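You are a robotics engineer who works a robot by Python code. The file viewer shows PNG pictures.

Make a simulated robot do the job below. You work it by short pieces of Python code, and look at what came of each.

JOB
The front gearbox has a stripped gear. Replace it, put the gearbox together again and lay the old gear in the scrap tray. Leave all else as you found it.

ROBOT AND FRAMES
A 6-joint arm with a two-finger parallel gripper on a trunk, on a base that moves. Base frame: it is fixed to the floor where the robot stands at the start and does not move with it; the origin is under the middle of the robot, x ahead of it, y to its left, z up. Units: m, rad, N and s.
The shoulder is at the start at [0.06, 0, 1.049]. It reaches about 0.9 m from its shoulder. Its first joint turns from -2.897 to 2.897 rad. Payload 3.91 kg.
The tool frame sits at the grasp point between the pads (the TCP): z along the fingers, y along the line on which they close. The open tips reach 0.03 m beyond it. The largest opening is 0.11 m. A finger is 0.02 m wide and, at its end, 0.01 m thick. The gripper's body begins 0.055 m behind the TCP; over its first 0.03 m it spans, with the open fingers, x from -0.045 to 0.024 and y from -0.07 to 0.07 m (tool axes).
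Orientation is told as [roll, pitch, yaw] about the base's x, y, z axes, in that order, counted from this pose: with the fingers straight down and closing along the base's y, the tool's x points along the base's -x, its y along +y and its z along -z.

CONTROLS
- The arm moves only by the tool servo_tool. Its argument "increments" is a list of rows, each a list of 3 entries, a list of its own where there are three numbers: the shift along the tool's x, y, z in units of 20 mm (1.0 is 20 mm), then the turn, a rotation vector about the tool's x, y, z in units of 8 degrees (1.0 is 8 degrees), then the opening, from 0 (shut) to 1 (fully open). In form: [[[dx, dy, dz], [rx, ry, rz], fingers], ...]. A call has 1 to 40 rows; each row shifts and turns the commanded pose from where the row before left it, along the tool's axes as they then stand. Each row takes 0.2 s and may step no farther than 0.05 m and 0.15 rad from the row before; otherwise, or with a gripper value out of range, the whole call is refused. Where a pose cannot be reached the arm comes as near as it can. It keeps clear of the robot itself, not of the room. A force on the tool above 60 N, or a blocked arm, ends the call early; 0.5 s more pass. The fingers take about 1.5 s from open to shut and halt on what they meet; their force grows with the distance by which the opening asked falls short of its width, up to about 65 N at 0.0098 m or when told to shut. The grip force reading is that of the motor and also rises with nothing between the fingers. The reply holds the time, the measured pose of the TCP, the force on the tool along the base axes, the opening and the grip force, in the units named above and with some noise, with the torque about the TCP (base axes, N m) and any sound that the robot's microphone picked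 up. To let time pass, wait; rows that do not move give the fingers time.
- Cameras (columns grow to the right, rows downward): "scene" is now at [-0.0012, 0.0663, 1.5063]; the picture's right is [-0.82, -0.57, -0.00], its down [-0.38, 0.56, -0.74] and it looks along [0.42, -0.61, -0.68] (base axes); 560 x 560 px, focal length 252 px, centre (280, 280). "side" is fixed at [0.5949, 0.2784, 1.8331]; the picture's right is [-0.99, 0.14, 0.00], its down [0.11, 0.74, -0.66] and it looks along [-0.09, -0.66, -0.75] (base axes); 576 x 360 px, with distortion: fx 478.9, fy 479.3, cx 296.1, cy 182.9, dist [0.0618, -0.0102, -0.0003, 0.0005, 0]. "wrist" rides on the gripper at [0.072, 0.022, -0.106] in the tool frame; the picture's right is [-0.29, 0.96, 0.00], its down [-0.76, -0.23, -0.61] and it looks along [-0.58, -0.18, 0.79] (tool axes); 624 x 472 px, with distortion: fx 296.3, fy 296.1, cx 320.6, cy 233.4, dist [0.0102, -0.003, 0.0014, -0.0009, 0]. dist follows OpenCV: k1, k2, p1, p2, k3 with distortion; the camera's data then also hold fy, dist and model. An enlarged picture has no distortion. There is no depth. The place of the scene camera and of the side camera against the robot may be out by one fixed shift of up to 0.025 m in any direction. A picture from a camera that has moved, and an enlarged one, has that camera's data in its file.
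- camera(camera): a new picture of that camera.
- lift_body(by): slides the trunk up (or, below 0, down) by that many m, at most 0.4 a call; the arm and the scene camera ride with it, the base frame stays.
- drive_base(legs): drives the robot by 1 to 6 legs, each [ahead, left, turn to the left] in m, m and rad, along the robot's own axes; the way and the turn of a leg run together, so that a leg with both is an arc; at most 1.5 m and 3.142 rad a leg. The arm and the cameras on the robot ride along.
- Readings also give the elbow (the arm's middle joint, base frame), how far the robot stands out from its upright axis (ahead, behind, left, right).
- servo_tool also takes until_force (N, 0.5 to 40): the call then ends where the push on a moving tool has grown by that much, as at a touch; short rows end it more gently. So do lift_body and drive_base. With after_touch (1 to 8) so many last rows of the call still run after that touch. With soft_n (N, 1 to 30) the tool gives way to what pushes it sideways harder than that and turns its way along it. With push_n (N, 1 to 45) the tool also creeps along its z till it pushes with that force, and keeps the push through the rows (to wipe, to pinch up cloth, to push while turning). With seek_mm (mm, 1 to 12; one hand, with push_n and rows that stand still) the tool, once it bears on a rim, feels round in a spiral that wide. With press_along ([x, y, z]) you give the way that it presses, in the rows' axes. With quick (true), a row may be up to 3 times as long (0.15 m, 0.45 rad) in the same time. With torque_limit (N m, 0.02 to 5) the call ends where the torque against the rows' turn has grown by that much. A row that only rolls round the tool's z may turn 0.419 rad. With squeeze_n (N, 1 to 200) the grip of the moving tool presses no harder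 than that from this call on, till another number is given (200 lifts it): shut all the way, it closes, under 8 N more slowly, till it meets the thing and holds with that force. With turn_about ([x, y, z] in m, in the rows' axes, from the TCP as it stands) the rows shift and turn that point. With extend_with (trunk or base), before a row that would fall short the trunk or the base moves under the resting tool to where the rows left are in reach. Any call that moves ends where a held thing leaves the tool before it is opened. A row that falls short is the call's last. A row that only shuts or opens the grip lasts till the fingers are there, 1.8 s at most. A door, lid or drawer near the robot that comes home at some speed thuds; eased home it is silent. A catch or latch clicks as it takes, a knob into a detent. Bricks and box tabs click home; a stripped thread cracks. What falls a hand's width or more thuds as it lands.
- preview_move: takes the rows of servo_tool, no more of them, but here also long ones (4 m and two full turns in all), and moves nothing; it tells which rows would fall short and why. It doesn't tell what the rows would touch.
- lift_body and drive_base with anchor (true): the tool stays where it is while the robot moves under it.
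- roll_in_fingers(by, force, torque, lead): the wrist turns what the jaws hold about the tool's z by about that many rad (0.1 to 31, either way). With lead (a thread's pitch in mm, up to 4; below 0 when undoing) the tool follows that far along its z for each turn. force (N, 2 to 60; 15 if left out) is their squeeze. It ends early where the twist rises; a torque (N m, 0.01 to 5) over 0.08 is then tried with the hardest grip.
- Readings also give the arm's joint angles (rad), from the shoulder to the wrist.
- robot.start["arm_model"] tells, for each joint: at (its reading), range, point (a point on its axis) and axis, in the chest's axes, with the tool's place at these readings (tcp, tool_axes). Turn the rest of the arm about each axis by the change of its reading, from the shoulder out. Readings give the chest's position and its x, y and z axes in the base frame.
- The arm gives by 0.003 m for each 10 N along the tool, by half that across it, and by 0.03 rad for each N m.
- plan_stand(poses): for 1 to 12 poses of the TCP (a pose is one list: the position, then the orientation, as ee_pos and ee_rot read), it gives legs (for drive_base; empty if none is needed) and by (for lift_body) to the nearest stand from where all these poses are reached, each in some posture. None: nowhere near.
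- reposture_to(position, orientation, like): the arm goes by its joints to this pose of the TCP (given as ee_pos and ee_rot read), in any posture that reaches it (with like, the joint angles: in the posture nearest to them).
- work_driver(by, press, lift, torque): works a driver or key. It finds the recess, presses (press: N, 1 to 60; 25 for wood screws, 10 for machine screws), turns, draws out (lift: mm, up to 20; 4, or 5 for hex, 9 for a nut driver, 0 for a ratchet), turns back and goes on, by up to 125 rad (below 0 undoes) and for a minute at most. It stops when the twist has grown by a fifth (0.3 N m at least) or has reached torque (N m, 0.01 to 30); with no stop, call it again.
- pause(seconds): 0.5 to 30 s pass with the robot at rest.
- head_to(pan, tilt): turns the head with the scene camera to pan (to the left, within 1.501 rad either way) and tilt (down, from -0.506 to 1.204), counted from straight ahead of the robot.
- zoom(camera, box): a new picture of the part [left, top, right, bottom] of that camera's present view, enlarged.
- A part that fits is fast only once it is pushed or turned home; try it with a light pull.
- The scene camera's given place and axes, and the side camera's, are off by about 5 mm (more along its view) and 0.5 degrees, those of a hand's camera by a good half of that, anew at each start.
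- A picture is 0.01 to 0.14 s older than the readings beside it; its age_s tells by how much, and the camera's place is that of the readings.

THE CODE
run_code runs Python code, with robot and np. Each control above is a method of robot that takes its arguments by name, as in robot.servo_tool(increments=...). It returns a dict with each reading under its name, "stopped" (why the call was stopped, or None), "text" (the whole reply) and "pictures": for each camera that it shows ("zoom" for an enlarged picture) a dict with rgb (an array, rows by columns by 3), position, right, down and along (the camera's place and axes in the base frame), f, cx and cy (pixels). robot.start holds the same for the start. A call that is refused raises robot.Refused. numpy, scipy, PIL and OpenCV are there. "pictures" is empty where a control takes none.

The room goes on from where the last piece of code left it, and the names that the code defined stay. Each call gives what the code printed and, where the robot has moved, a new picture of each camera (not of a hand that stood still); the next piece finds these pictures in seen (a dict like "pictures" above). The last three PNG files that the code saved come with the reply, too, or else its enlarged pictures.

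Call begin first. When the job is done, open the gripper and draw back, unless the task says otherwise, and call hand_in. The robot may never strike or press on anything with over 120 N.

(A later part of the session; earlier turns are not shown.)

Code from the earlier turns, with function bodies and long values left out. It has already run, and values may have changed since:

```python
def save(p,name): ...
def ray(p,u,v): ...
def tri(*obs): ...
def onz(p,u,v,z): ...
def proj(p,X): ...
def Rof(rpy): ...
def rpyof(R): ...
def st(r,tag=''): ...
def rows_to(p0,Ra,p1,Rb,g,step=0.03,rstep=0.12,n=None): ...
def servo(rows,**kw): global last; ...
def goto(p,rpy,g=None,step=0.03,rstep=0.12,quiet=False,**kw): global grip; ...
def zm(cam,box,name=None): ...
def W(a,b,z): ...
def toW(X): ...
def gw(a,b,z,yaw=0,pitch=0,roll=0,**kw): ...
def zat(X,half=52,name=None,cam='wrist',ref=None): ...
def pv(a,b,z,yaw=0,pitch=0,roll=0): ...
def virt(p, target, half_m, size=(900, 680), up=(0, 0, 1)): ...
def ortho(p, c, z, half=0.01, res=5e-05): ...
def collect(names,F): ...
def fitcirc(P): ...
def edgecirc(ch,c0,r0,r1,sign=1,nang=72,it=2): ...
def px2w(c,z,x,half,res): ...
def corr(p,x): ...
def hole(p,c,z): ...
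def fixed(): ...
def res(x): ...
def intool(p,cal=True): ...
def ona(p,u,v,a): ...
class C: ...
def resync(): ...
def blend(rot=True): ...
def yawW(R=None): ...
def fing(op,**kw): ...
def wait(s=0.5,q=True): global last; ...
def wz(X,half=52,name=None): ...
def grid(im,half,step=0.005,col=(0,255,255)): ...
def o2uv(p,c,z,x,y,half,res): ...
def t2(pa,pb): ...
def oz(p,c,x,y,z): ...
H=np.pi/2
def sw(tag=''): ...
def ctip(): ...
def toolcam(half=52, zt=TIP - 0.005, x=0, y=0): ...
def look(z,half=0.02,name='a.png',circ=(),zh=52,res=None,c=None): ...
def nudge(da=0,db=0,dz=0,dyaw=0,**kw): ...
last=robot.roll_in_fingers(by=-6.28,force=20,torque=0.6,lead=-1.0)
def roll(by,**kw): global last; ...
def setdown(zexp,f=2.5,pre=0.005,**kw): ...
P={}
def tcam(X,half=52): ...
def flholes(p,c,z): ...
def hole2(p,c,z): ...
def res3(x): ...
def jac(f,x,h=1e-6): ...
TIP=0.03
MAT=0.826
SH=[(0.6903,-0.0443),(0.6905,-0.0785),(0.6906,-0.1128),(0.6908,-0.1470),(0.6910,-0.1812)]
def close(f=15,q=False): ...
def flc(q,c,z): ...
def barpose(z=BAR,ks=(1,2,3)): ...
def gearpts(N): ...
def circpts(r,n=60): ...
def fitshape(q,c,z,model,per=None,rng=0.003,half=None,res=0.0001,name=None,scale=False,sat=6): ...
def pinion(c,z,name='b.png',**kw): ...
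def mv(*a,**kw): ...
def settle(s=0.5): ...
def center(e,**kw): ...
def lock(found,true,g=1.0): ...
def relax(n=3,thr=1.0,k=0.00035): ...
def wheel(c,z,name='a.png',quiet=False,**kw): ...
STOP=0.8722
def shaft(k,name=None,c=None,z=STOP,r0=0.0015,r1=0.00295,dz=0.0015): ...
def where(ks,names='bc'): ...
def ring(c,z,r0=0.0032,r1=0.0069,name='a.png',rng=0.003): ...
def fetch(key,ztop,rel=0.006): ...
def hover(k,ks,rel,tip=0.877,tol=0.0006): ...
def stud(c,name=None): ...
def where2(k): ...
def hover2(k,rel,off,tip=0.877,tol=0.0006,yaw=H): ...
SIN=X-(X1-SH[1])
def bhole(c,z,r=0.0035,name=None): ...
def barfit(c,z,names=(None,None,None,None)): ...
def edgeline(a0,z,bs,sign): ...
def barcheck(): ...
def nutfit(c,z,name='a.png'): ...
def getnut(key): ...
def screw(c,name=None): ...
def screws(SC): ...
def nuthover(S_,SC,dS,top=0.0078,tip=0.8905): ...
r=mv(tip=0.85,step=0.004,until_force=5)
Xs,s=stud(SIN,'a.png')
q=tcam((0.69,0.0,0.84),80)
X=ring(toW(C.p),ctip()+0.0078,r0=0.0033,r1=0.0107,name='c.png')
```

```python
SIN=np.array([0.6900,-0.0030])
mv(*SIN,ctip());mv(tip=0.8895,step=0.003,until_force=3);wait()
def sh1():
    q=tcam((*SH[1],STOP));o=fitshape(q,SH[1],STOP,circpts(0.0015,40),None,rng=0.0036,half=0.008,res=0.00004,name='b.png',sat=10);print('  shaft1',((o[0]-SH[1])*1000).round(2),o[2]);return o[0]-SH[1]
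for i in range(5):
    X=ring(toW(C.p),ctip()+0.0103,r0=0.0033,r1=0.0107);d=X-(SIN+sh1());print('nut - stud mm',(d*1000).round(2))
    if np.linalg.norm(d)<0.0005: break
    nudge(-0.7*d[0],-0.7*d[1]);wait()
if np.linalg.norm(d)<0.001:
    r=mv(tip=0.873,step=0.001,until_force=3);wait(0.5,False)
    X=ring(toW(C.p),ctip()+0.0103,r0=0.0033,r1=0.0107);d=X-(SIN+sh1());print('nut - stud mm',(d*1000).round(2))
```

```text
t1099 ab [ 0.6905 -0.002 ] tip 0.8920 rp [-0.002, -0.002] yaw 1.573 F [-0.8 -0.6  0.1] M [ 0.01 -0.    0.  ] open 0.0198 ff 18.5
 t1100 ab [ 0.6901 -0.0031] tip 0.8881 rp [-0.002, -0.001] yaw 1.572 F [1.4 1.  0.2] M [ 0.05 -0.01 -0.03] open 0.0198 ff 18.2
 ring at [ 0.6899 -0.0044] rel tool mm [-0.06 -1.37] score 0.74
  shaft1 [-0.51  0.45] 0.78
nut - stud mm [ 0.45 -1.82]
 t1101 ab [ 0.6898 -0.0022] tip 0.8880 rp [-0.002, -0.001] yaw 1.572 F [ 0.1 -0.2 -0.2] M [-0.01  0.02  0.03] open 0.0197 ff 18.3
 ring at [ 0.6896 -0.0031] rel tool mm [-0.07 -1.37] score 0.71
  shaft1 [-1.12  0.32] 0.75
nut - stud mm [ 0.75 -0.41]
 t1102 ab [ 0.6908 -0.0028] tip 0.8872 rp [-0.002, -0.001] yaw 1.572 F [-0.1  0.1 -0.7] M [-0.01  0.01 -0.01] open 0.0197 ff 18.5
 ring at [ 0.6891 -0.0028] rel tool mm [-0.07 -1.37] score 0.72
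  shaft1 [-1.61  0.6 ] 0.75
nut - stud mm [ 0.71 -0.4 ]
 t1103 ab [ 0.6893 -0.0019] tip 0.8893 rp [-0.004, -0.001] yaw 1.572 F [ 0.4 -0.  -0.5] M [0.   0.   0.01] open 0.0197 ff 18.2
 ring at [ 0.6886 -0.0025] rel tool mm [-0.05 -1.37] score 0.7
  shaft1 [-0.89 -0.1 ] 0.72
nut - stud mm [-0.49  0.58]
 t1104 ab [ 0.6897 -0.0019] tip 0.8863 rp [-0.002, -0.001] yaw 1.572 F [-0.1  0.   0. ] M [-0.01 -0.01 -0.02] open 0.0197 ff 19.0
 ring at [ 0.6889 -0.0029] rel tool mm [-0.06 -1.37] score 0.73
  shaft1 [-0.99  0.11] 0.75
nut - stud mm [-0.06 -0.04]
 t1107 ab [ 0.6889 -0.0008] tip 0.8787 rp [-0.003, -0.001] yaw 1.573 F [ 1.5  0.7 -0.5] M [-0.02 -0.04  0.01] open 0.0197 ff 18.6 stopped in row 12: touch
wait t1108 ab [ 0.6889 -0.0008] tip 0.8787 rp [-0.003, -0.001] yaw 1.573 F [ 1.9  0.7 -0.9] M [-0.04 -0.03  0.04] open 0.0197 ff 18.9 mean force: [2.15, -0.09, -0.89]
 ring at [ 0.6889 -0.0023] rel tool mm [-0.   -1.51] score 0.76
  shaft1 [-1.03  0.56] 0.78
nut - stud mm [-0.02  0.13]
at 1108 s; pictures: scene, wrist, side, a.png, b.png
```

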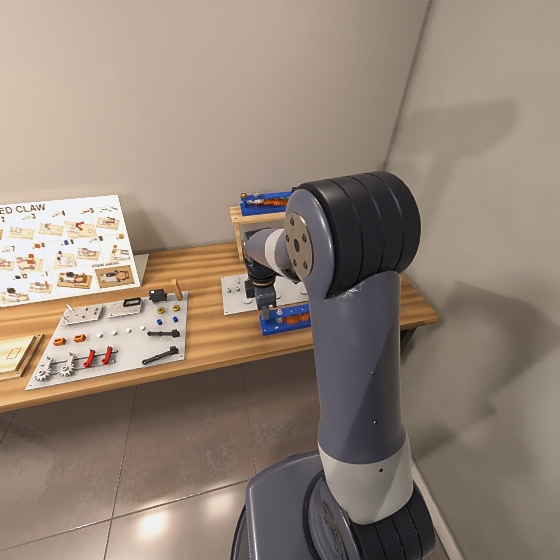

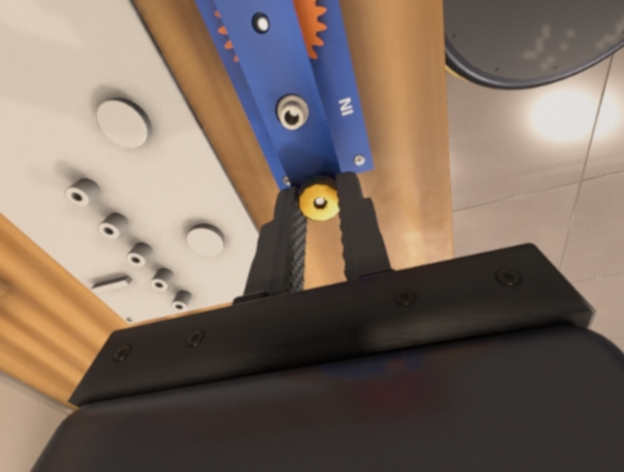

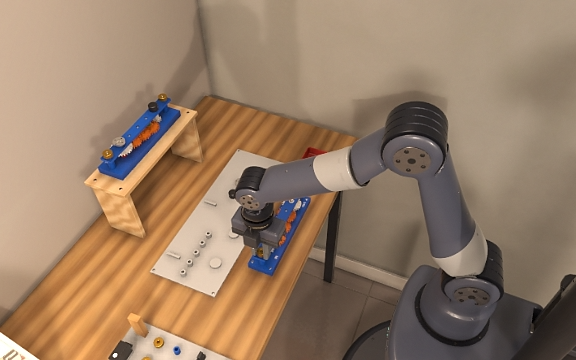

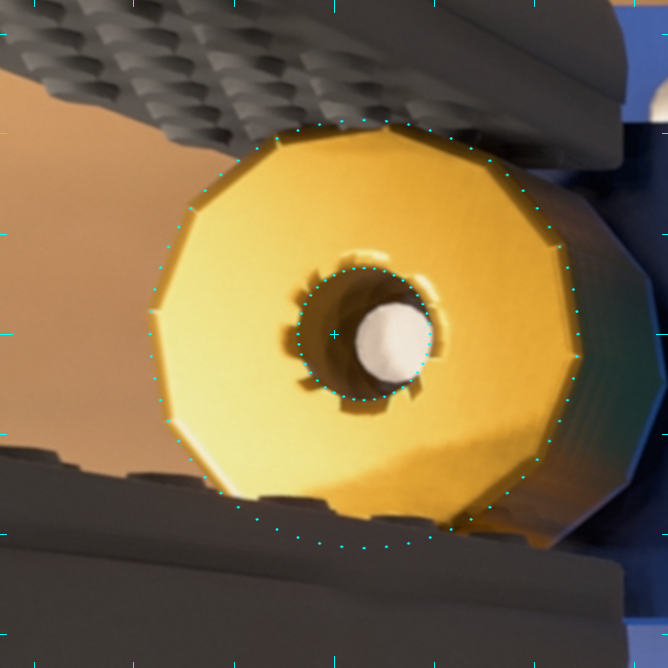

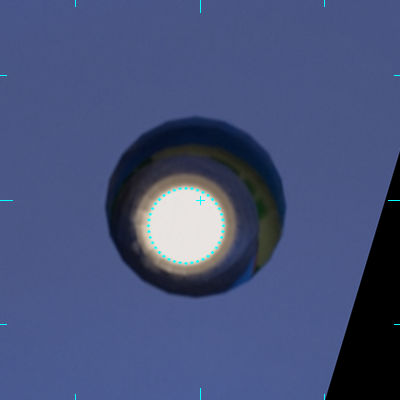

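```python
fing(0.031)
nudge(0.0005,-0.0013,0.001);wait()
X=ring(toW(C.p),0.8884,r0=0.0033,r1=0.0107,name='b.png')
if np.linalg.norm(X-toW(C.p)[:2])>0.0006:
    d=(X-toW(C.p)[:2])*0.7;nudge(d[0],d[1]);wait();X=ring(toW(C.p),0.8884,r0=0.0033,r1=0.0107,name='b.png')
roll(12.57,force=15,lead=1.0)
q=look(0.8864,circ=[0.0107,0.003],name='a.png')
```

```text
fing t1108 ab [ 0.6889 -0.0005] tip 0.8785 rp [-0.002, 0.001] yaw 1.573 F [-0.1 -0.3 -0.5] M [-0.02 -0.   -0.02] open 0.0308 ff 0.0 mean force: [0.53, -0.06, -0.39]
 t1109 ab [ 0.6913 -0.0038] tip 0.8792 rp [-0.003, -0.001] yaw 1.573 F [ 0.1  0.9 -0.8] M [-0.01  0.03  0.02] open 0.0308 ff 0.1
 ring at [ 0.6887 -0.0023] rel tool mm [-0.71 -0.18] score 0.83
 t1110 ab [ 0.6886 -0.0031] tip 0.8794 rp [-0.002, 0.001] yaw 1.573 F [0.1 0.1 0. ] M [ 0.01 -0.03 -0.02] open 0.0308 ff 0.0
 ring at [ 0.6897 -0.0026] rel tool mm [ 0.79 -0.41] score 0.84
roll t1148 ab [ 0.6901 -0.0031] tip 0.8779 rp [-0.012, 0.003] yaw -1.576 F [-0.1 -0.5 -0.4] M [-0.02  0.01  0.03] open 0.0313 ff 0.1 mean force: [0.31, 0.08, -0.37] fingers rolled: 12.566 strokes: 5
at 1148 s; pictures: scene, wrist, side, b.png, a.png
```

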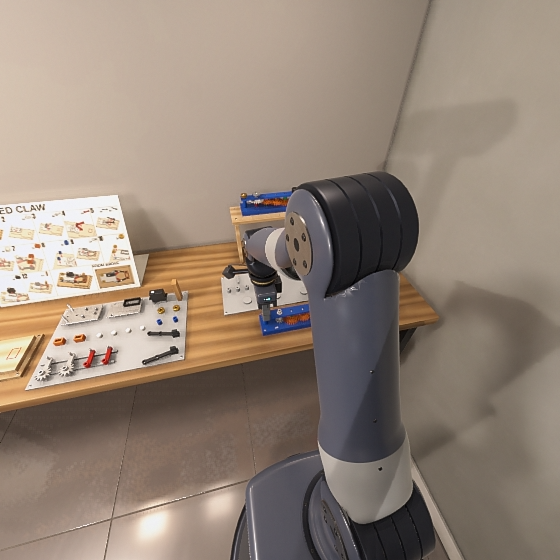

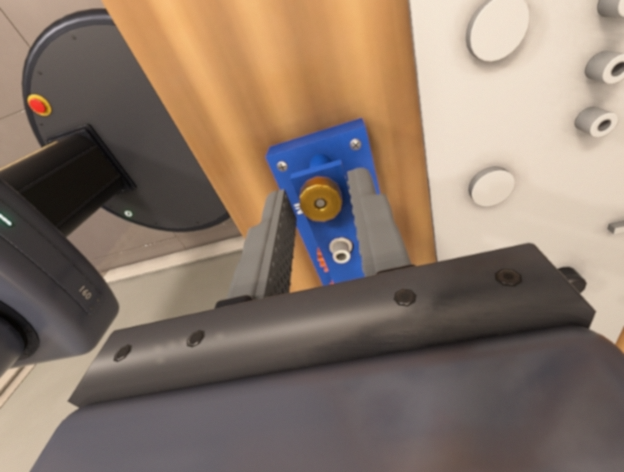

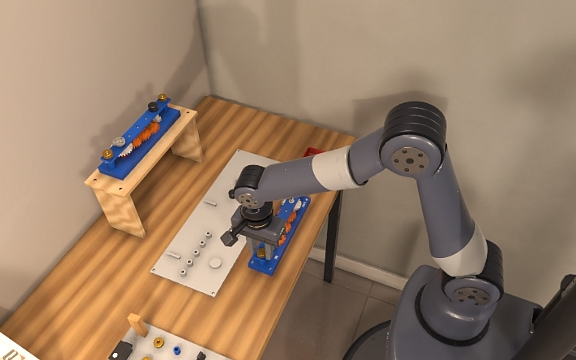

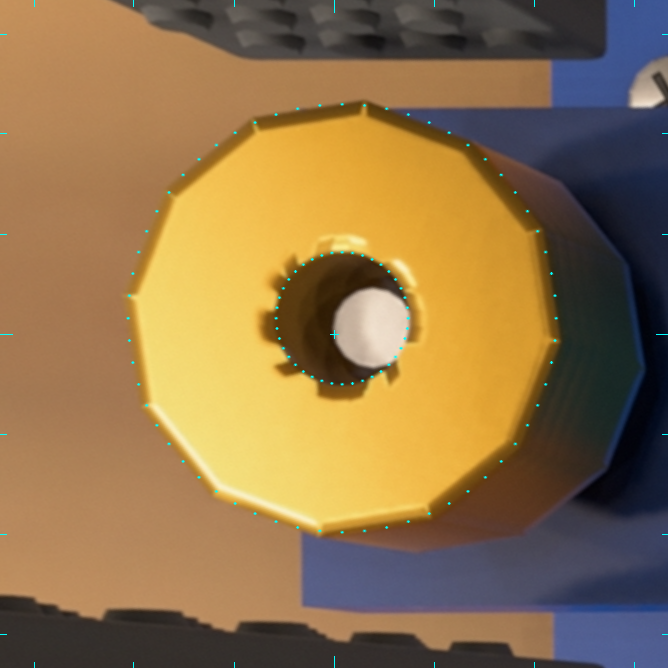

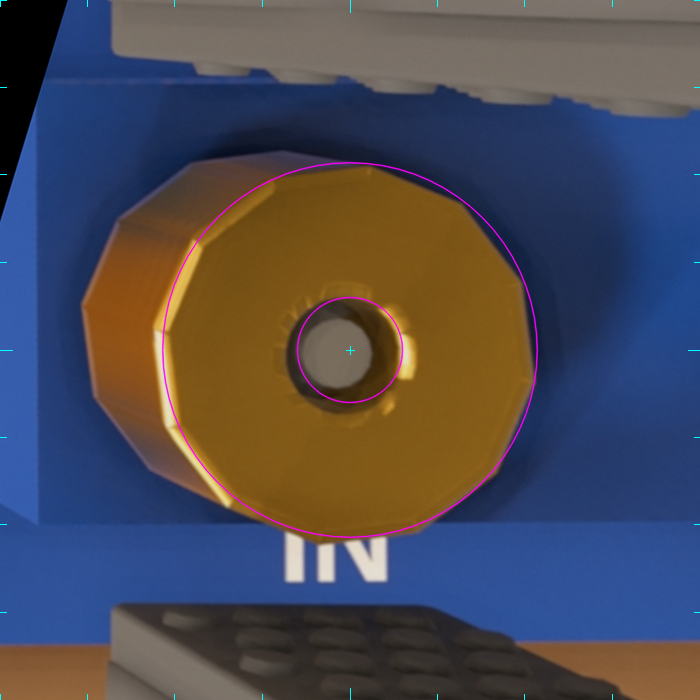

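```python
roll(16,force=15,lead=1.0,torque=0.25)
q=look(0.8845,circ=[0.0107,0.003],name='a.png')
```

```text
roll t1207 ab [ 0.6914 -0.0022] tip 0.8768 rp [-0.012, 0.01] yaw -1.813 F [ 0.3  0.7 -0.9] M [-0.04  0.   -0.01] open 0.0323 ff 0.2 mean force: [0.39, 0.45, -0.5] fingers rolled: 12.741 strokes: 7 stopped: the twist at the wrist rose to the torque asked for
at 1207 s; pictures: scene, wrist, side, a.png
```

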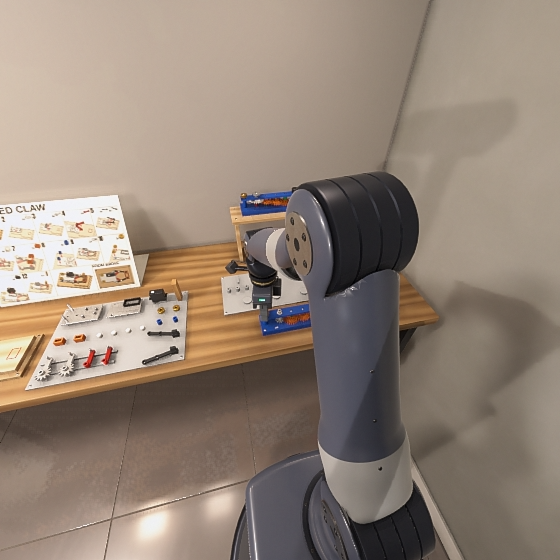

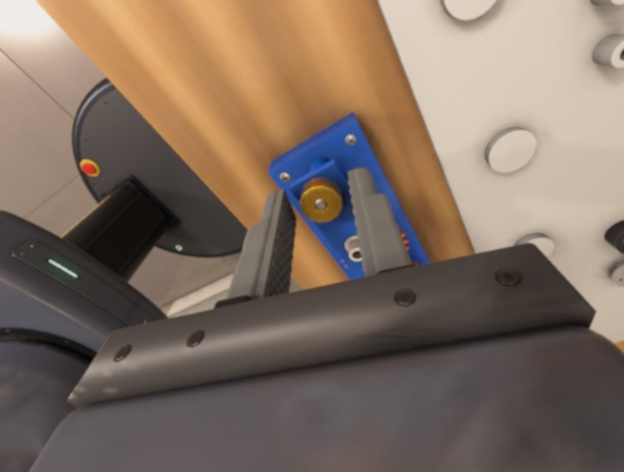

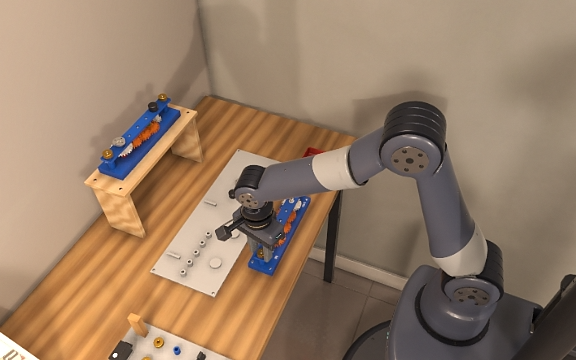

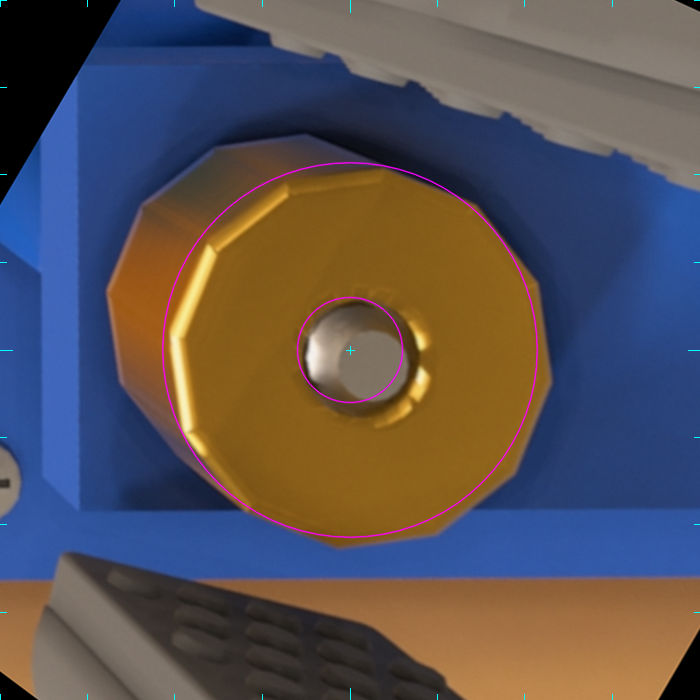

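```python
mv(tip=0.91,step=0.008);mv(0.76,-0.1,0.915,0.0);settle()
mv(*P['flange'],0.905,H,op=0.038);settle();mv(tip=0.845);settle()
def flfit(c,z,name='a.png'):
    q=tcam((c[0],c[1],z));Ps=[circpts(0.0139,60),circpts(0.00515,40)]
    for k in range(4):
        a_=circpts(0.0013,16);Ps.append((a_[0]+0.01*np.array([np.cos(k*H),np.sin(k*H)]),a_[1]))
    o=fitshape(q,c,z,(np.vstack([p[0] for p in Ps]),np.vstack([p[1] for p in Ps])),None,rng=0.0036,half=0.02,res=0.00006,name=name,sat=8,scale=True)
    cam=toW(q['position']);X=cam+(np.r_[o[0],z]-cam)/(1+o[3])
    print(' flange at',X,'rel tool mm',((X-toW(C.p)+[0,0,TIP])*1000).round(2),'unscaled',((o[0]-toW(C.p)[:2])*1000).round(2),o[2]);return X,o[0]
X,X0=flfit(P['flange'],0.8375)
center(X0,dz=0.830-ctip(),step=0.002,until_force=3);wait()
X,X0=flfit(toW(C.p),0.8375)
if np.linalg.norm(X0-toW(C.p)[:2])>0.0012: center(X0,until_force=3);wait();flfit(toW(C.p),0.8375)
close(35);assert 0.026<last['opening']<0.029
r=mv(tip=0.85,step=0.004,until_force=5);assert not r['stopped']
mv(tip=0.905);settle()
mv(*SH[4],0.905,H);settle();mv(tip=0.889,step=0.003,until_force=3);wait()
X,X0=flfit(toW(C.p),ctip()+0.0075);e=where2(4);print((X[:2]-(SH[4]+e))*1000)
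```

```text
t1208 ab [ 0.6896 -0.0047] tip 0.9106 rp [-0.004, 0.0] yaw -1.813 F [-0.7  0.3 -0.1] M [-0.04 -0.03  0.  ] open 0.0323 ff 0.0
 t1212 ab [ 0.7581 -0.1019] tip 0.9154 rp [0.002, 0.0] yaw -0.001 F [-0.1  0.   0.3] M [-0.01  0.03  0.01] open 0.0323 ff 0.0
 t1216 ab [ 0.8605 -0.2154] tip 0.9048 rp [-0.005, -0.003] yaw 1.569 F [-0.4  0.2  0.5] M [-0.01  0.02  0.02] open 0.0381 ff 0.1
 t1218 ab [ 0.8619 -0.2149] tip 0.8448 rp [-0.003, -0.001] yaw 1.567 F [0.5 0.2 0.6] M [-0.03 -0.01  0.  ] open 0.0381 ff 0.0
 flange at [ 0.8634 -0.215   0.8376] rel tool mm [ 1.62 -0.   -7.4 ] unscaled [1.64 0.04] 0.95
 t1220 ab [ 0.8635 -0.2148] tip 0.8302 rp [-0.003, -0.001] yaw 1.567 F [ 0.2  0.5 -0.4] M [-0.01  0.01 -0.02] open 0.0381 ff 0.0
 flange at [ 0.8624 -0.2147  0.8375] rel tool mm [-1.04  0.28  7.49] unscaled [-1.04  0.28] 0.97
wait t1223 ab [ 0.8636 -0.2149] tip 0.8304 rp [0.002, -0.001] yaw 1.568 F [-0.4  0.   0.3] M [-0.   -0.01  0.  ] open 0.0269 ff 32.4 mean force: [0.28, -0.12, -0.11]
 t1224 ab [ 0.8619 -0.2159] tip 0.8496 rp [0.002, -0.001] yaw 1.568 F [-0.2  0.1  0.5] M [ 0.02  0.01 -0.02] open 0.0269 ff 31.8
 t1225 ab [ 0.8626 -0.2163] tip 0.9056 rp [0.002, -0.001] yaw 1.568 F [ 0.8  0.4 -0.1] M [0.03 0.02 0.  ] open 0.0269 ff 32.2
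 t1227 ab [ 0.6905 -0.1816] tip 0.9039 rp [0.0, 0.0] yaw 1.568 F [ 0.4 -0.5 -0.2] M [-0.   -0.04 -0.02] open 0.0269 ff 31.8
 t1230 ab [ 0.6916 -0.1816] tip 0.8880 rp [0.002, -0.001] yaw 1.568 F [-0.5  0.1 -0.6] M [0.02 0.01 0.  ] open 0.0269 ff 31.7
 flange at [ 0.6909 -0.1807  0.8967] rel tool mm [-0.1   0.57  7.71] unscaled [-0.07  0.69] 0.9
  stud [0.5  0.09] 0.86
[-0.6107  0.393 ]
at 1230 s; pictures: scene, wrist, side, a.png, c.png
```

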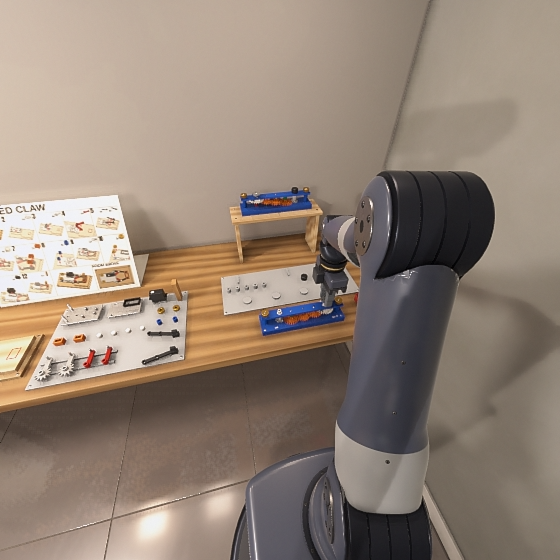

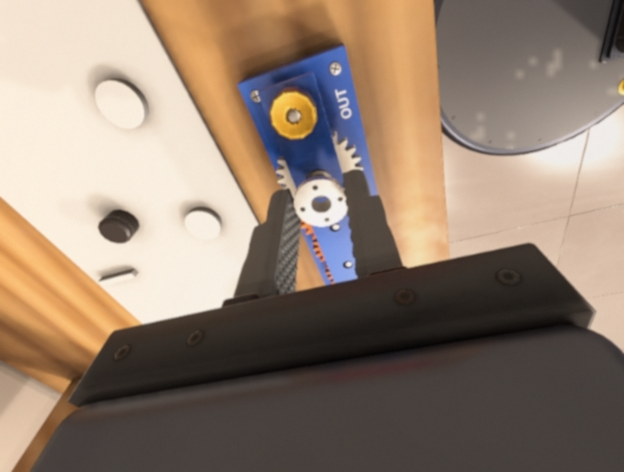

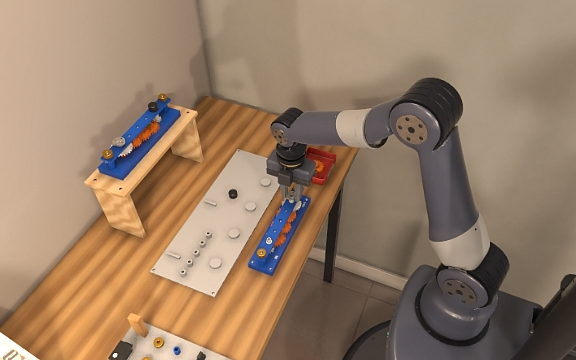

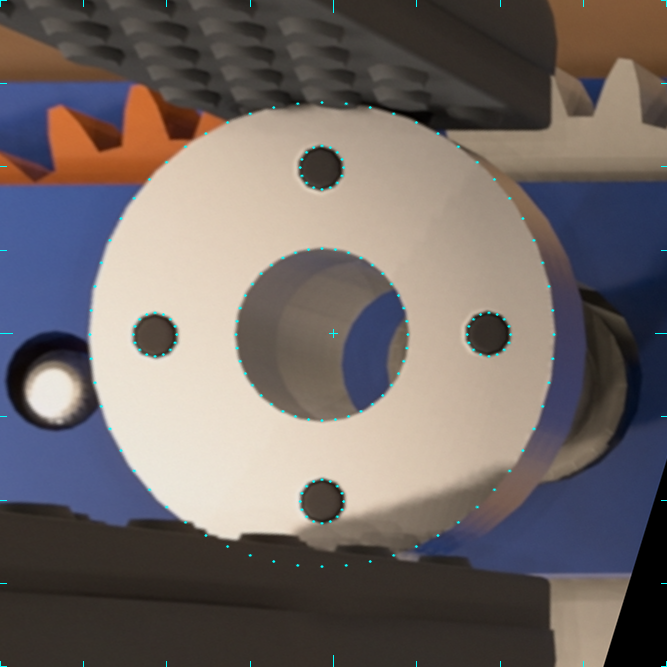

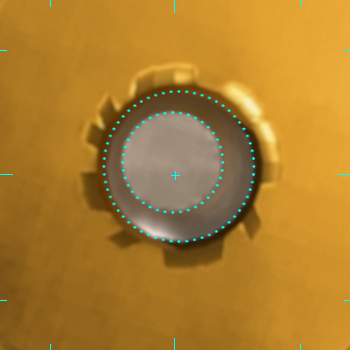

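```python
d=X[:2]-(SH[4]+e)
for i in range(4):
    nudge(-0.7*(d[0]+0.0001),-0.7*(d[1]+0.0001));wait()
    X,X0=flfit(toW(C.p),ctip()+0.0076);e=where2(4);d=X0-(SH[4]+e);print(d*1000)
    if np.linalg.norm(d+0.0001)<0.0004: break
r=mv(tip=0.873,step=0.001,until_force=4);wait(0.5,False)
X,X0=flfit(toW(C.p),ctip()+0.0076);e=where2(4);d=X0-(SH[4]+e);print(d*1000)
```

```text
t1230 ab [ 0.6913 -0.1817] tip 0.8881 rp [0.002, -0.001] yaw 1.568 F [ 0.7  0.2 -0.7] M [0.02 0.03 0.03] open 0.0269 ff 31.2
 flange at [ 0.6912 -0.1811  0.8967] rel tool mm [-0.11  0.56  7.7 ] unscaled [-0.09  0.62] 0.9
  stud [ 0.86 -0.28] 0.84
[-0.602  0.468]
 t1231 ab [ 0.6919 -0.1816] tip 0.8885 rp [0.002, -0.001] yaw 1.568 F [-1.   0.1  0.5] M [0.04 0.   0.02] open 0.0269 ff 32.3
 flange at [ 0.6916 -0.1815  0.8967] rel tool mm [-0.1   0.56  7.69] unscaled [-0.09  0.62] 0.9
  stud [ 0.47 -0.94] 0.86
[0.1408 0.7303]
 t1232 ab [ 0.6915 -0.1822] tip 0.8880 rp [0.002, -0.001] yaw 1.568 F [0.2 0.1 0.5] M [ 0.01  0.02 -0.03] open 0.0269 ff 31.7
 flange at [ 0.6914 -0.182   0.8967] rel tool mm [-0.1   0.58  7.67] unscaled [-0.09  0.62] 0.9
  stud [ 0.91 -0.78] 0.85
[-0.4739 -0.0079]
 t1237 ab [ 0.691  -0.1831] tip 0.8762 rp [0.002, 0.0] yaw 1.568 F [-0.2 -0.5  2.2] M [-0.02 -0.04 -0.03] open 0.0269 ff 32.2 heard: snap stopped in row 17: touch
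wait t1237 ab [ 0.691  -0.1831] tip 0.8762 rp [0.002, 0.0] yaw 1.568 F [ 0.2 -0.6  2.1] M [-0.03 -0.03  0.02] open 0.0269 ff 31.7 mean force: [0.42, -0.72, 1.8]
 flange at [ 0.6909 -0.1825  0.8838] rel tool mm [-0.16  0.57  7.64] unscaled [-0.15  0.59] 0.9
  stud [-0.17 -1.21] 0.87
[ 0.0716 -0.0557]
at 1237 s; pictures: scene, wrist, side, a.png, c.png
```

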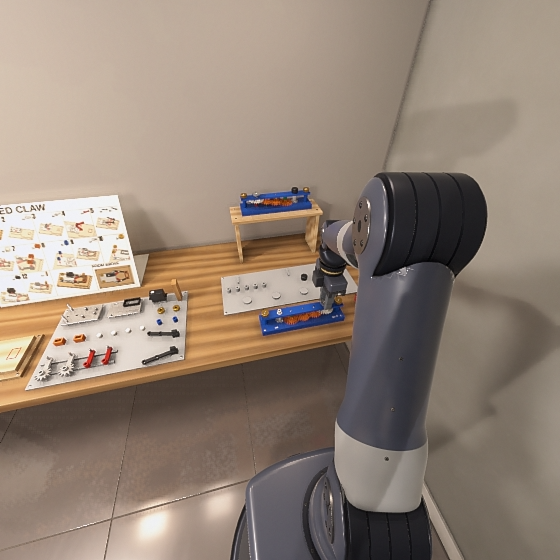

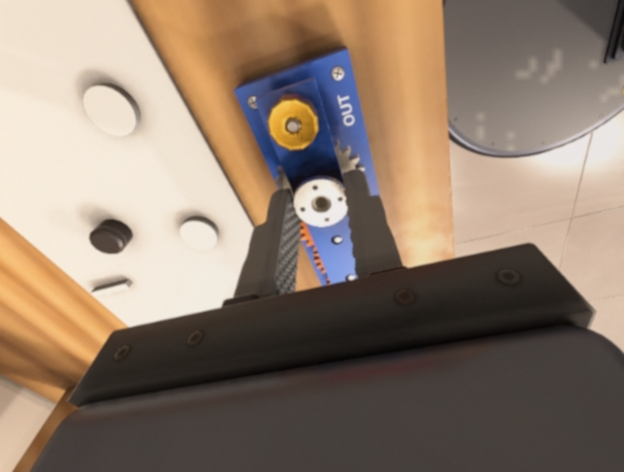

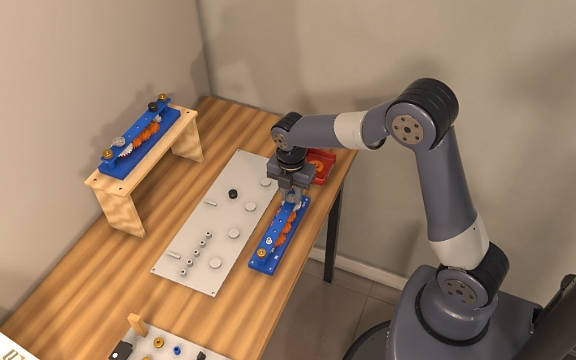

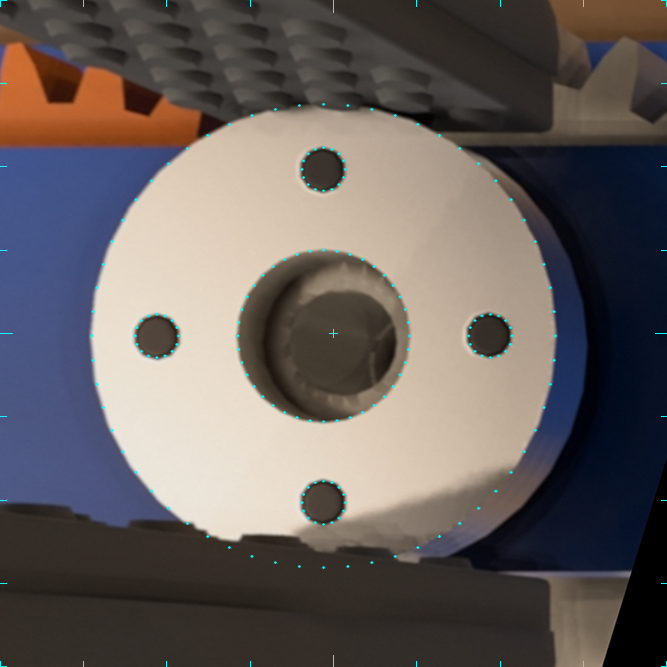

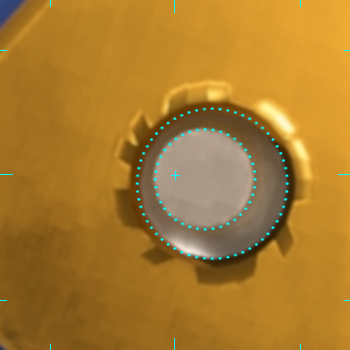

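```python
z0_=ctip()
for k in range(6):
    r=nudge(dz=0.0008,step=0.001,hold=3)
    if r['mean force'][2]<-2.2 or 'pop' in r['text']: break
held=r['mean force'][2]<-2.2;print('holds',held)
r=mv(tip=z0_-0.002,step=0.001,until_force=6);wait(0.5,False)
X,X0=flfit(toW(C.p),ctip()+0.0076,'b.png')
if held:
    fing(0.04);mv(tip=0.905,step=0.008);settle()
    mv(*P['knob'],0.905,H,op=0.036);settle();mv(tip=0.85);settle()
    q=look(MAT+0.0165,circ=[0.0097],name='a.png')
```

```text
t1238 ab [ 0.6915 -0.1829] tip 0.8766 rp [0.004, -0.001] yaw 1.568 F [-0.5  0.2 -0.6] M [-0.01  0.   -0.04] open 0.0269 ff 31.3 mean force: [-0.73, 0.3, -0.43]
 t1239 ab [ 0.6915 -0.1838] tip 0.8780 rp [0.004, -0.001] yaw 1.568 F [-1.  -0.6 -1.2] M [ 0.04 -0.   -0.03] open 0.0269 ff 31.6 mean force: [-0.46, 0.31, -1.13]
 t1240 ab [ 0.6913 -0.1839] tip 0.8780 rp [0.0, -0.001] yaw 1.568 F [ 0.7  2.  -4.2] M [ 0.02 -0.05 -0.02] open 0.0269 ff 31.9 mean force: [1.55, 0.9, -4.4]
holds True
 t1241 ab [ 0.6924 -0.1836] tip 0.8776 rp [0.002, -0.001] yaw 1.570 F [-1.2  1.7  3.5] M [0.09 0.01 0.01] open 0.0269 ff 31.8
wait t1242 ab [ 0.6925 -0.1837] tip 0.8776 rp [0.002, -0.004] yaw 1.566 F [-0.7  1.5  3.5] M [ 0.04 -0.    0.  ] open 0.0269 ff 32.0 mean force: [0.07, 1.51, 3.55]
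 flange at [ 0.6909 -0.1825  0.8819] rel tool mm [-0.11  0.55  7.7 ] unscaled [-0.09  0.61] 0.9
fing t1243 ab [ 0.6916 -0.1819] tip 0.8747 rp [0.004, -0.002] yaw 1.566 F [-0.7  0.2  0.5] M [-0.01  0.01  0.02] open 0.0395 ff 0.1 mean force: [0.06, 0.67, 0.85]
 t1244 ab [ 0.6911 -0.1834] tip 0.9063 rp [0.002, -0.002] yaw 1.566 F [-0.   0.2  0.1] M [-0.04 -0.03  0.01] open 0.0395 ff 0.0
 t1246 ab [ 0.8622 -0.1696] tip 0.9062 rp [0.001, 0.0] yaw 1.569 F [-0.3 -0.2 -0.3] M [ 0.01 -0.02  0.  ] open 0.0357 ff 0.0
 t1247 ab [ 0.8624 -0.1719] tip 0.8500 rp [-0.001, 0.0] yaw 1.569 F [0.6 0.4 0.5] M [-0.02 -0.   -0.01] open 0.0357 ff 0.1
at 1248 s; pictures: scene, wrist, side, b.png, a.png
```

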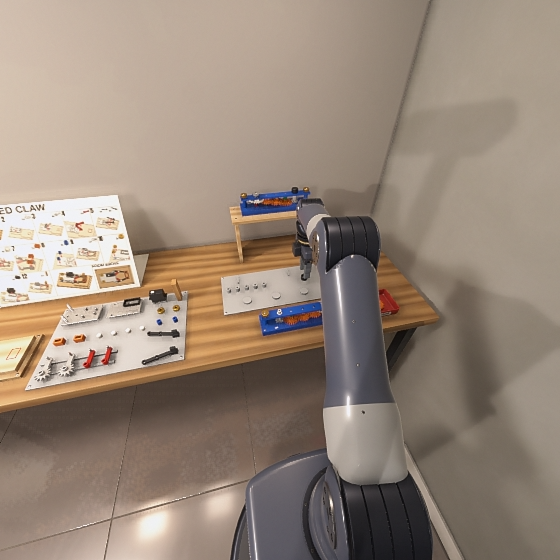

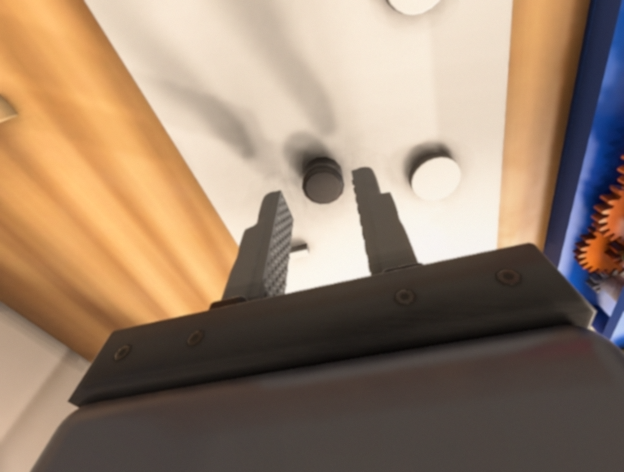

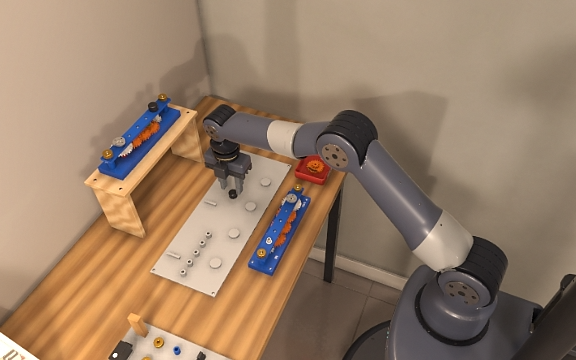

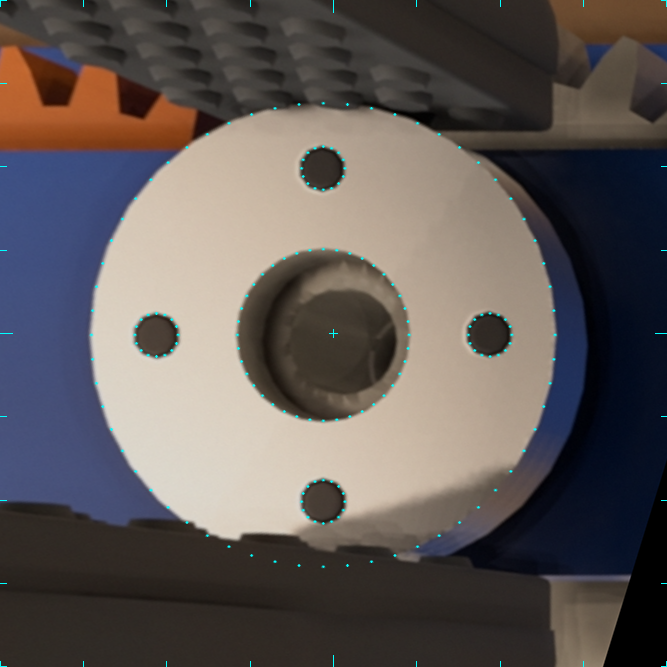

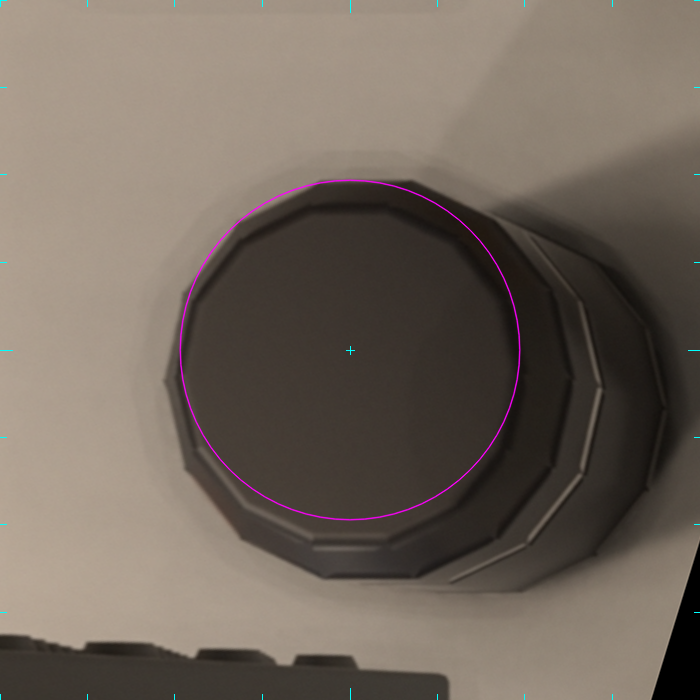

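```python
def knobfit(c,z,name='a.png'):
    q=tcam((c[0],c[1],z));cam=toW(q['position']);Ps=[];Ns=[]
    for ap,dz in ((0.00945,0.0),(0.0115,0.002)):
      sh_=(cam[:2]-np.array(c[:2]))*dz/(cam[2]-z+dz);f_=1-dz/(cam[2]-z+dz)
      for k in range(14):
        t=2*np.pi*k/14+(yawW()-H);n=np.array([np.cos(t),np.sin(t)]);tt=np.array([-n[1],n[0]])
        for s in np.linspace(-0.0016,0.0016,5): Ps.append((n*ap+tt*s)*f_+sh_);Ns.append(n)
    o=fitshape(q,c,z,(np.array(Ps),np.array(Ns)),None,rng=0.0032,half=0.018,res=0.00005,name=name,sat=3)
    print(' knob at',o[0],'rel tool mm',((o[0]-toW(C.p)[:2])*1000).round(2),'score',o[2]);return o[0]
nudge(-0.0013,0,0.829-ctip(),step=0.002,until_force=3);wait()
X=knobfit(toW(C.p),MAT+0.0165,'c.png')
if np.linalg.norm(X-toW(C.p)[:2])>0.0008: center(X,until_force=3);wait();X=knobfit(toW(C.p),MAT+0.0165,'c.png')
close(35);assert 0.021<last['opening']<0.024
r=mv(tip=0.85,step=0.004,until_force=5);assert not r['stopped']
mv(tip=0.905);settle()
mv(*SH[0],0.905,H);settle();mv(tip=0.888,step=0.003,until_force=3);wait()
X=knobfit(toW(C.p),ctip()+0.0135);e=sh1();print((X-(SH[0]+e))*1000)
```

```text
t1250 ab [ 0.8601 -0.1724] tip 0.8291 rp [-0.001, 0.0] yaw 1.569 F [0.3 0.3 0.9] M [-0.    0.02 -0.03] open 0.0357 ff 0.2
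 knob at [ 0.8591 -0.1721] rel tool mm [-0.5  -0.27] score 0.73
wait t1253 ab [ 0.8603 -0.1717] tip 0.8302 rp [0.003, 0.0] yaw 1.572 F [-0.2 -0.9  2.4] M [-0.02  0.01 -0.01] open 0.0223 ff 30.8 mean force: [-0.46, -0.4, 1.8]
 t1254 ab [ 0.8609 -0.1717] tip 0.8509 rp [0.001, 0.0] yaw 1.572 F [ 1.   0.9 -0.7] M [-0.01  0.01 -0.01] open 0.0223 ff 31.2
 t1255 ab [ 0.8601 -0.1739] tip 0.9038 rp [0.003, -0.001] yaw 1.572 F [0.6 0.5 0.3] M [-0.01  0.01 -0.01] open 0.0223 ff 30.6
 t1258 ab [ 0.6939 -0.0443] tip 0.9052 rp [0.003, 0.0] yaw 1.572 F [ 0.1  0.4 -0.4] M [0.03 0.02 0.03] open 0.0223 ff 30.9
 t1260 ab [ 0.6913 -0.0429] tip 0.8880 rp [0.003, 0.0] yaw 1.572 F [-0.4  0.2  0.3] M [-0.01  0.    0.05] open 0.0223 ff 30.7
 knob at [ 0.6904 -0.0437] rel tool mm [-0.17  0.47] score 0.73
  shaft1 [-0.97 -1.38] 0.66
[1.0889 1.985 ]
at 1261 s; pictures: scene, wrist, side, c.png, a.png, b.png
```

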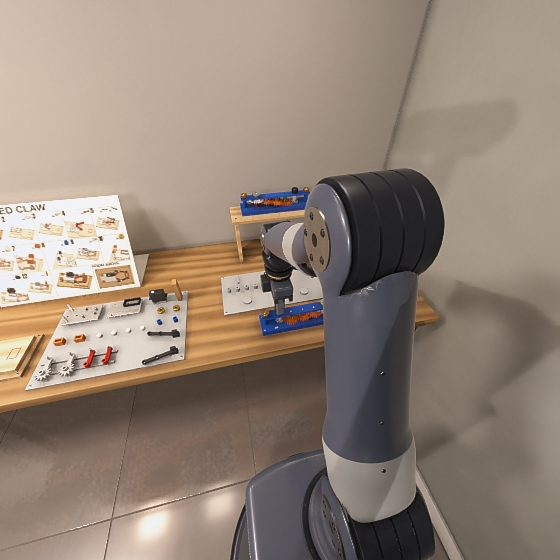

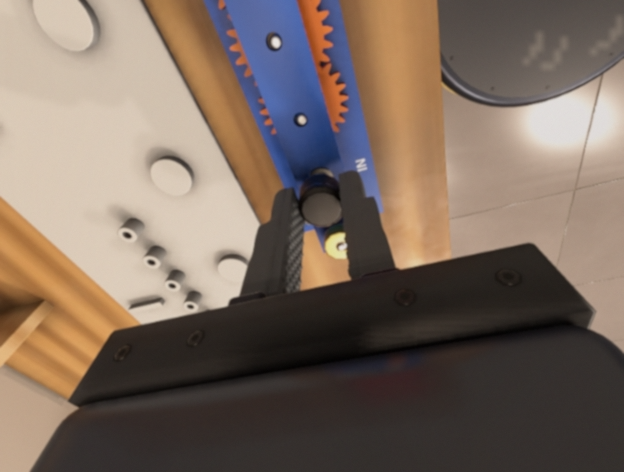

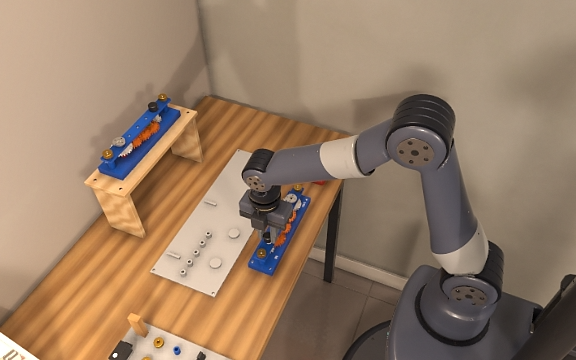

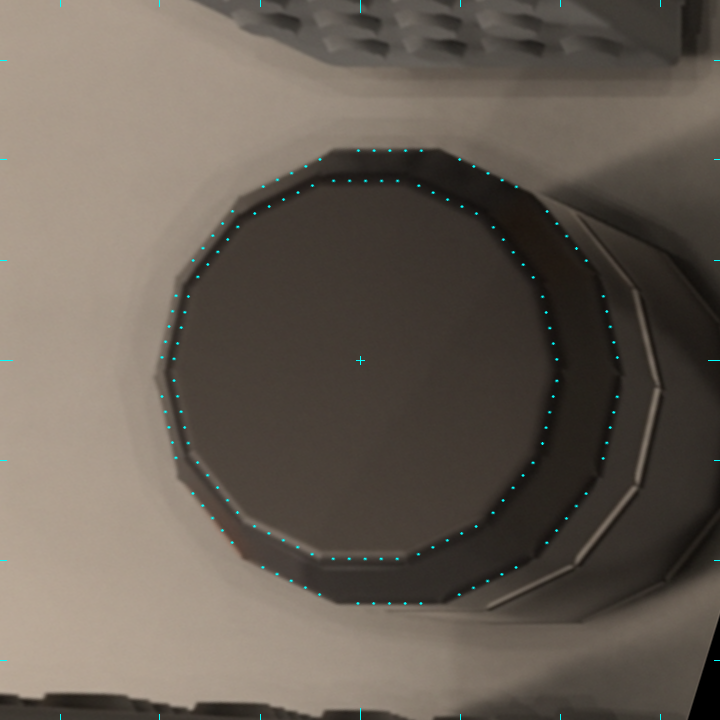

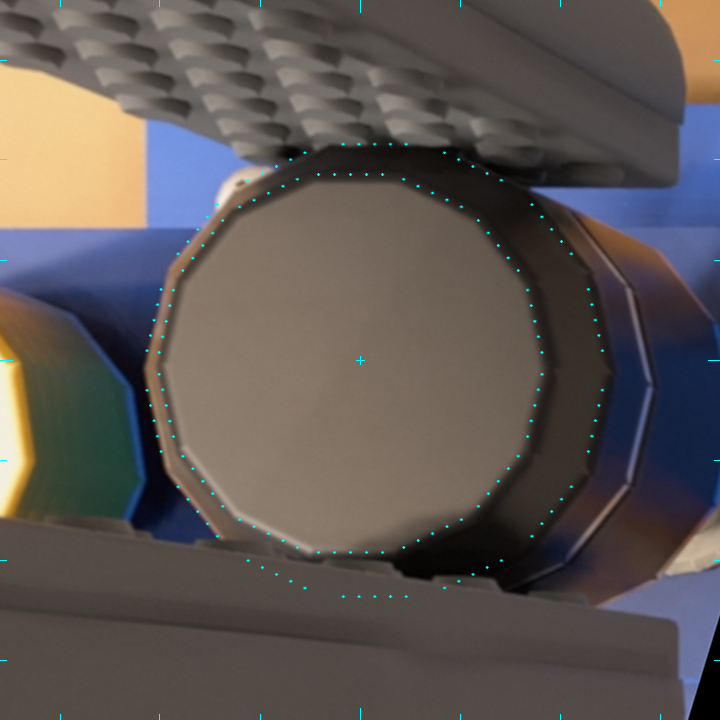

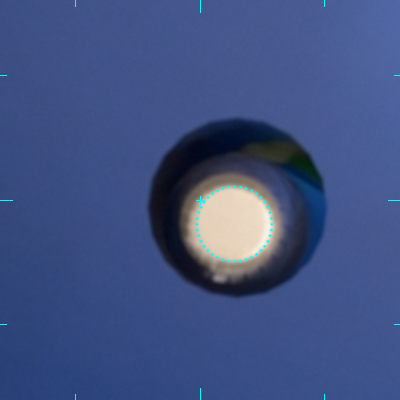

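```python
def shk(k):
    q=tcam((*SH[k],STOP));o=fitshape(q,SH[k],STOP,circpts(0.0015,40),None,rng=0.0036,half=0.008,res=0.00004,name='b.png',sat=10);print('  shaft',k,((o[0]-SH[k])*1000).round(2),o[2]);return o[0]-SH[k]
koff=np.array([-0.00017,0.00015])
for i in range(6):
    d=toW(C.p)[:2]+koff-(SH[0]+shk(2));print(d*1000)
    if np.linalg.norm(d)<0.0004: break
    nudge(-0.7*d[0],-0.7*d[1]);wait()
r=mv(tip=0.872,step=0.001,until_force=4);wait(0.5,False)
d=toW(C.p)[:2]+koff-(SH[0]+shk(2));print(d*1000)
X=knobfit(toW(C.p),ctip()+0.0135)
```

```text
shaft 2 [-0.97 -1.07] 0.82
[1.0901 1.3582]
 t1261 ab [ 0.6903 -0.0442] tip 0.8859 rp [0.003, 0.0] yaw 1.572 F [ 0.2  0.  -0.2] M [-0.01  0.   -0.01] open 0.0223 ff 31.2
  shaft 2 [-0.03 -1.46] 0.82
[-0.6143  0.79  ]
 t1262 ab [ 0.6899 -0.0444] tip 0.8882 rp [0.001, 0.0] yaw 1.572 F [-0.6  0.7 -0.3] M [-0.02 -0.01  0.03] open 0.0223 ff 31.3
  shaft 2 [-0.51 -0.97] 0.82
[ 0.297  -0.2518]
 t1266 ab [ 0.6921 -0.0463] tip 0.8757 rp [0.003, -0.001] yaw 1.572 F [-1.8  0.3  2.3] M [ 0.02  0.04 -0.02] open 0.0223 ff 30.8 heard: snap stopped in row 15: touch
wait t1267 ab [ 0.6921 -0.0464] tip 0.8757 rp [0.003, -0.001] yaw 1.572 F [-1.2  0.2  2.4] M [ 0.01  0.04 -0.02] open 0.0223 ff 30.9 mean force: [-0.97, 1.24, 2.38]
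  shaft 2 [ 0.86 -1.21] 0.81
[ 0.7311 -0.6133]
 knob at [ 0.6918 -0.0458] rel tool mm [-0.29  0.48] score 0.7
at 1267 s; pictures: scene, wrist, side, b.png, a.png
```

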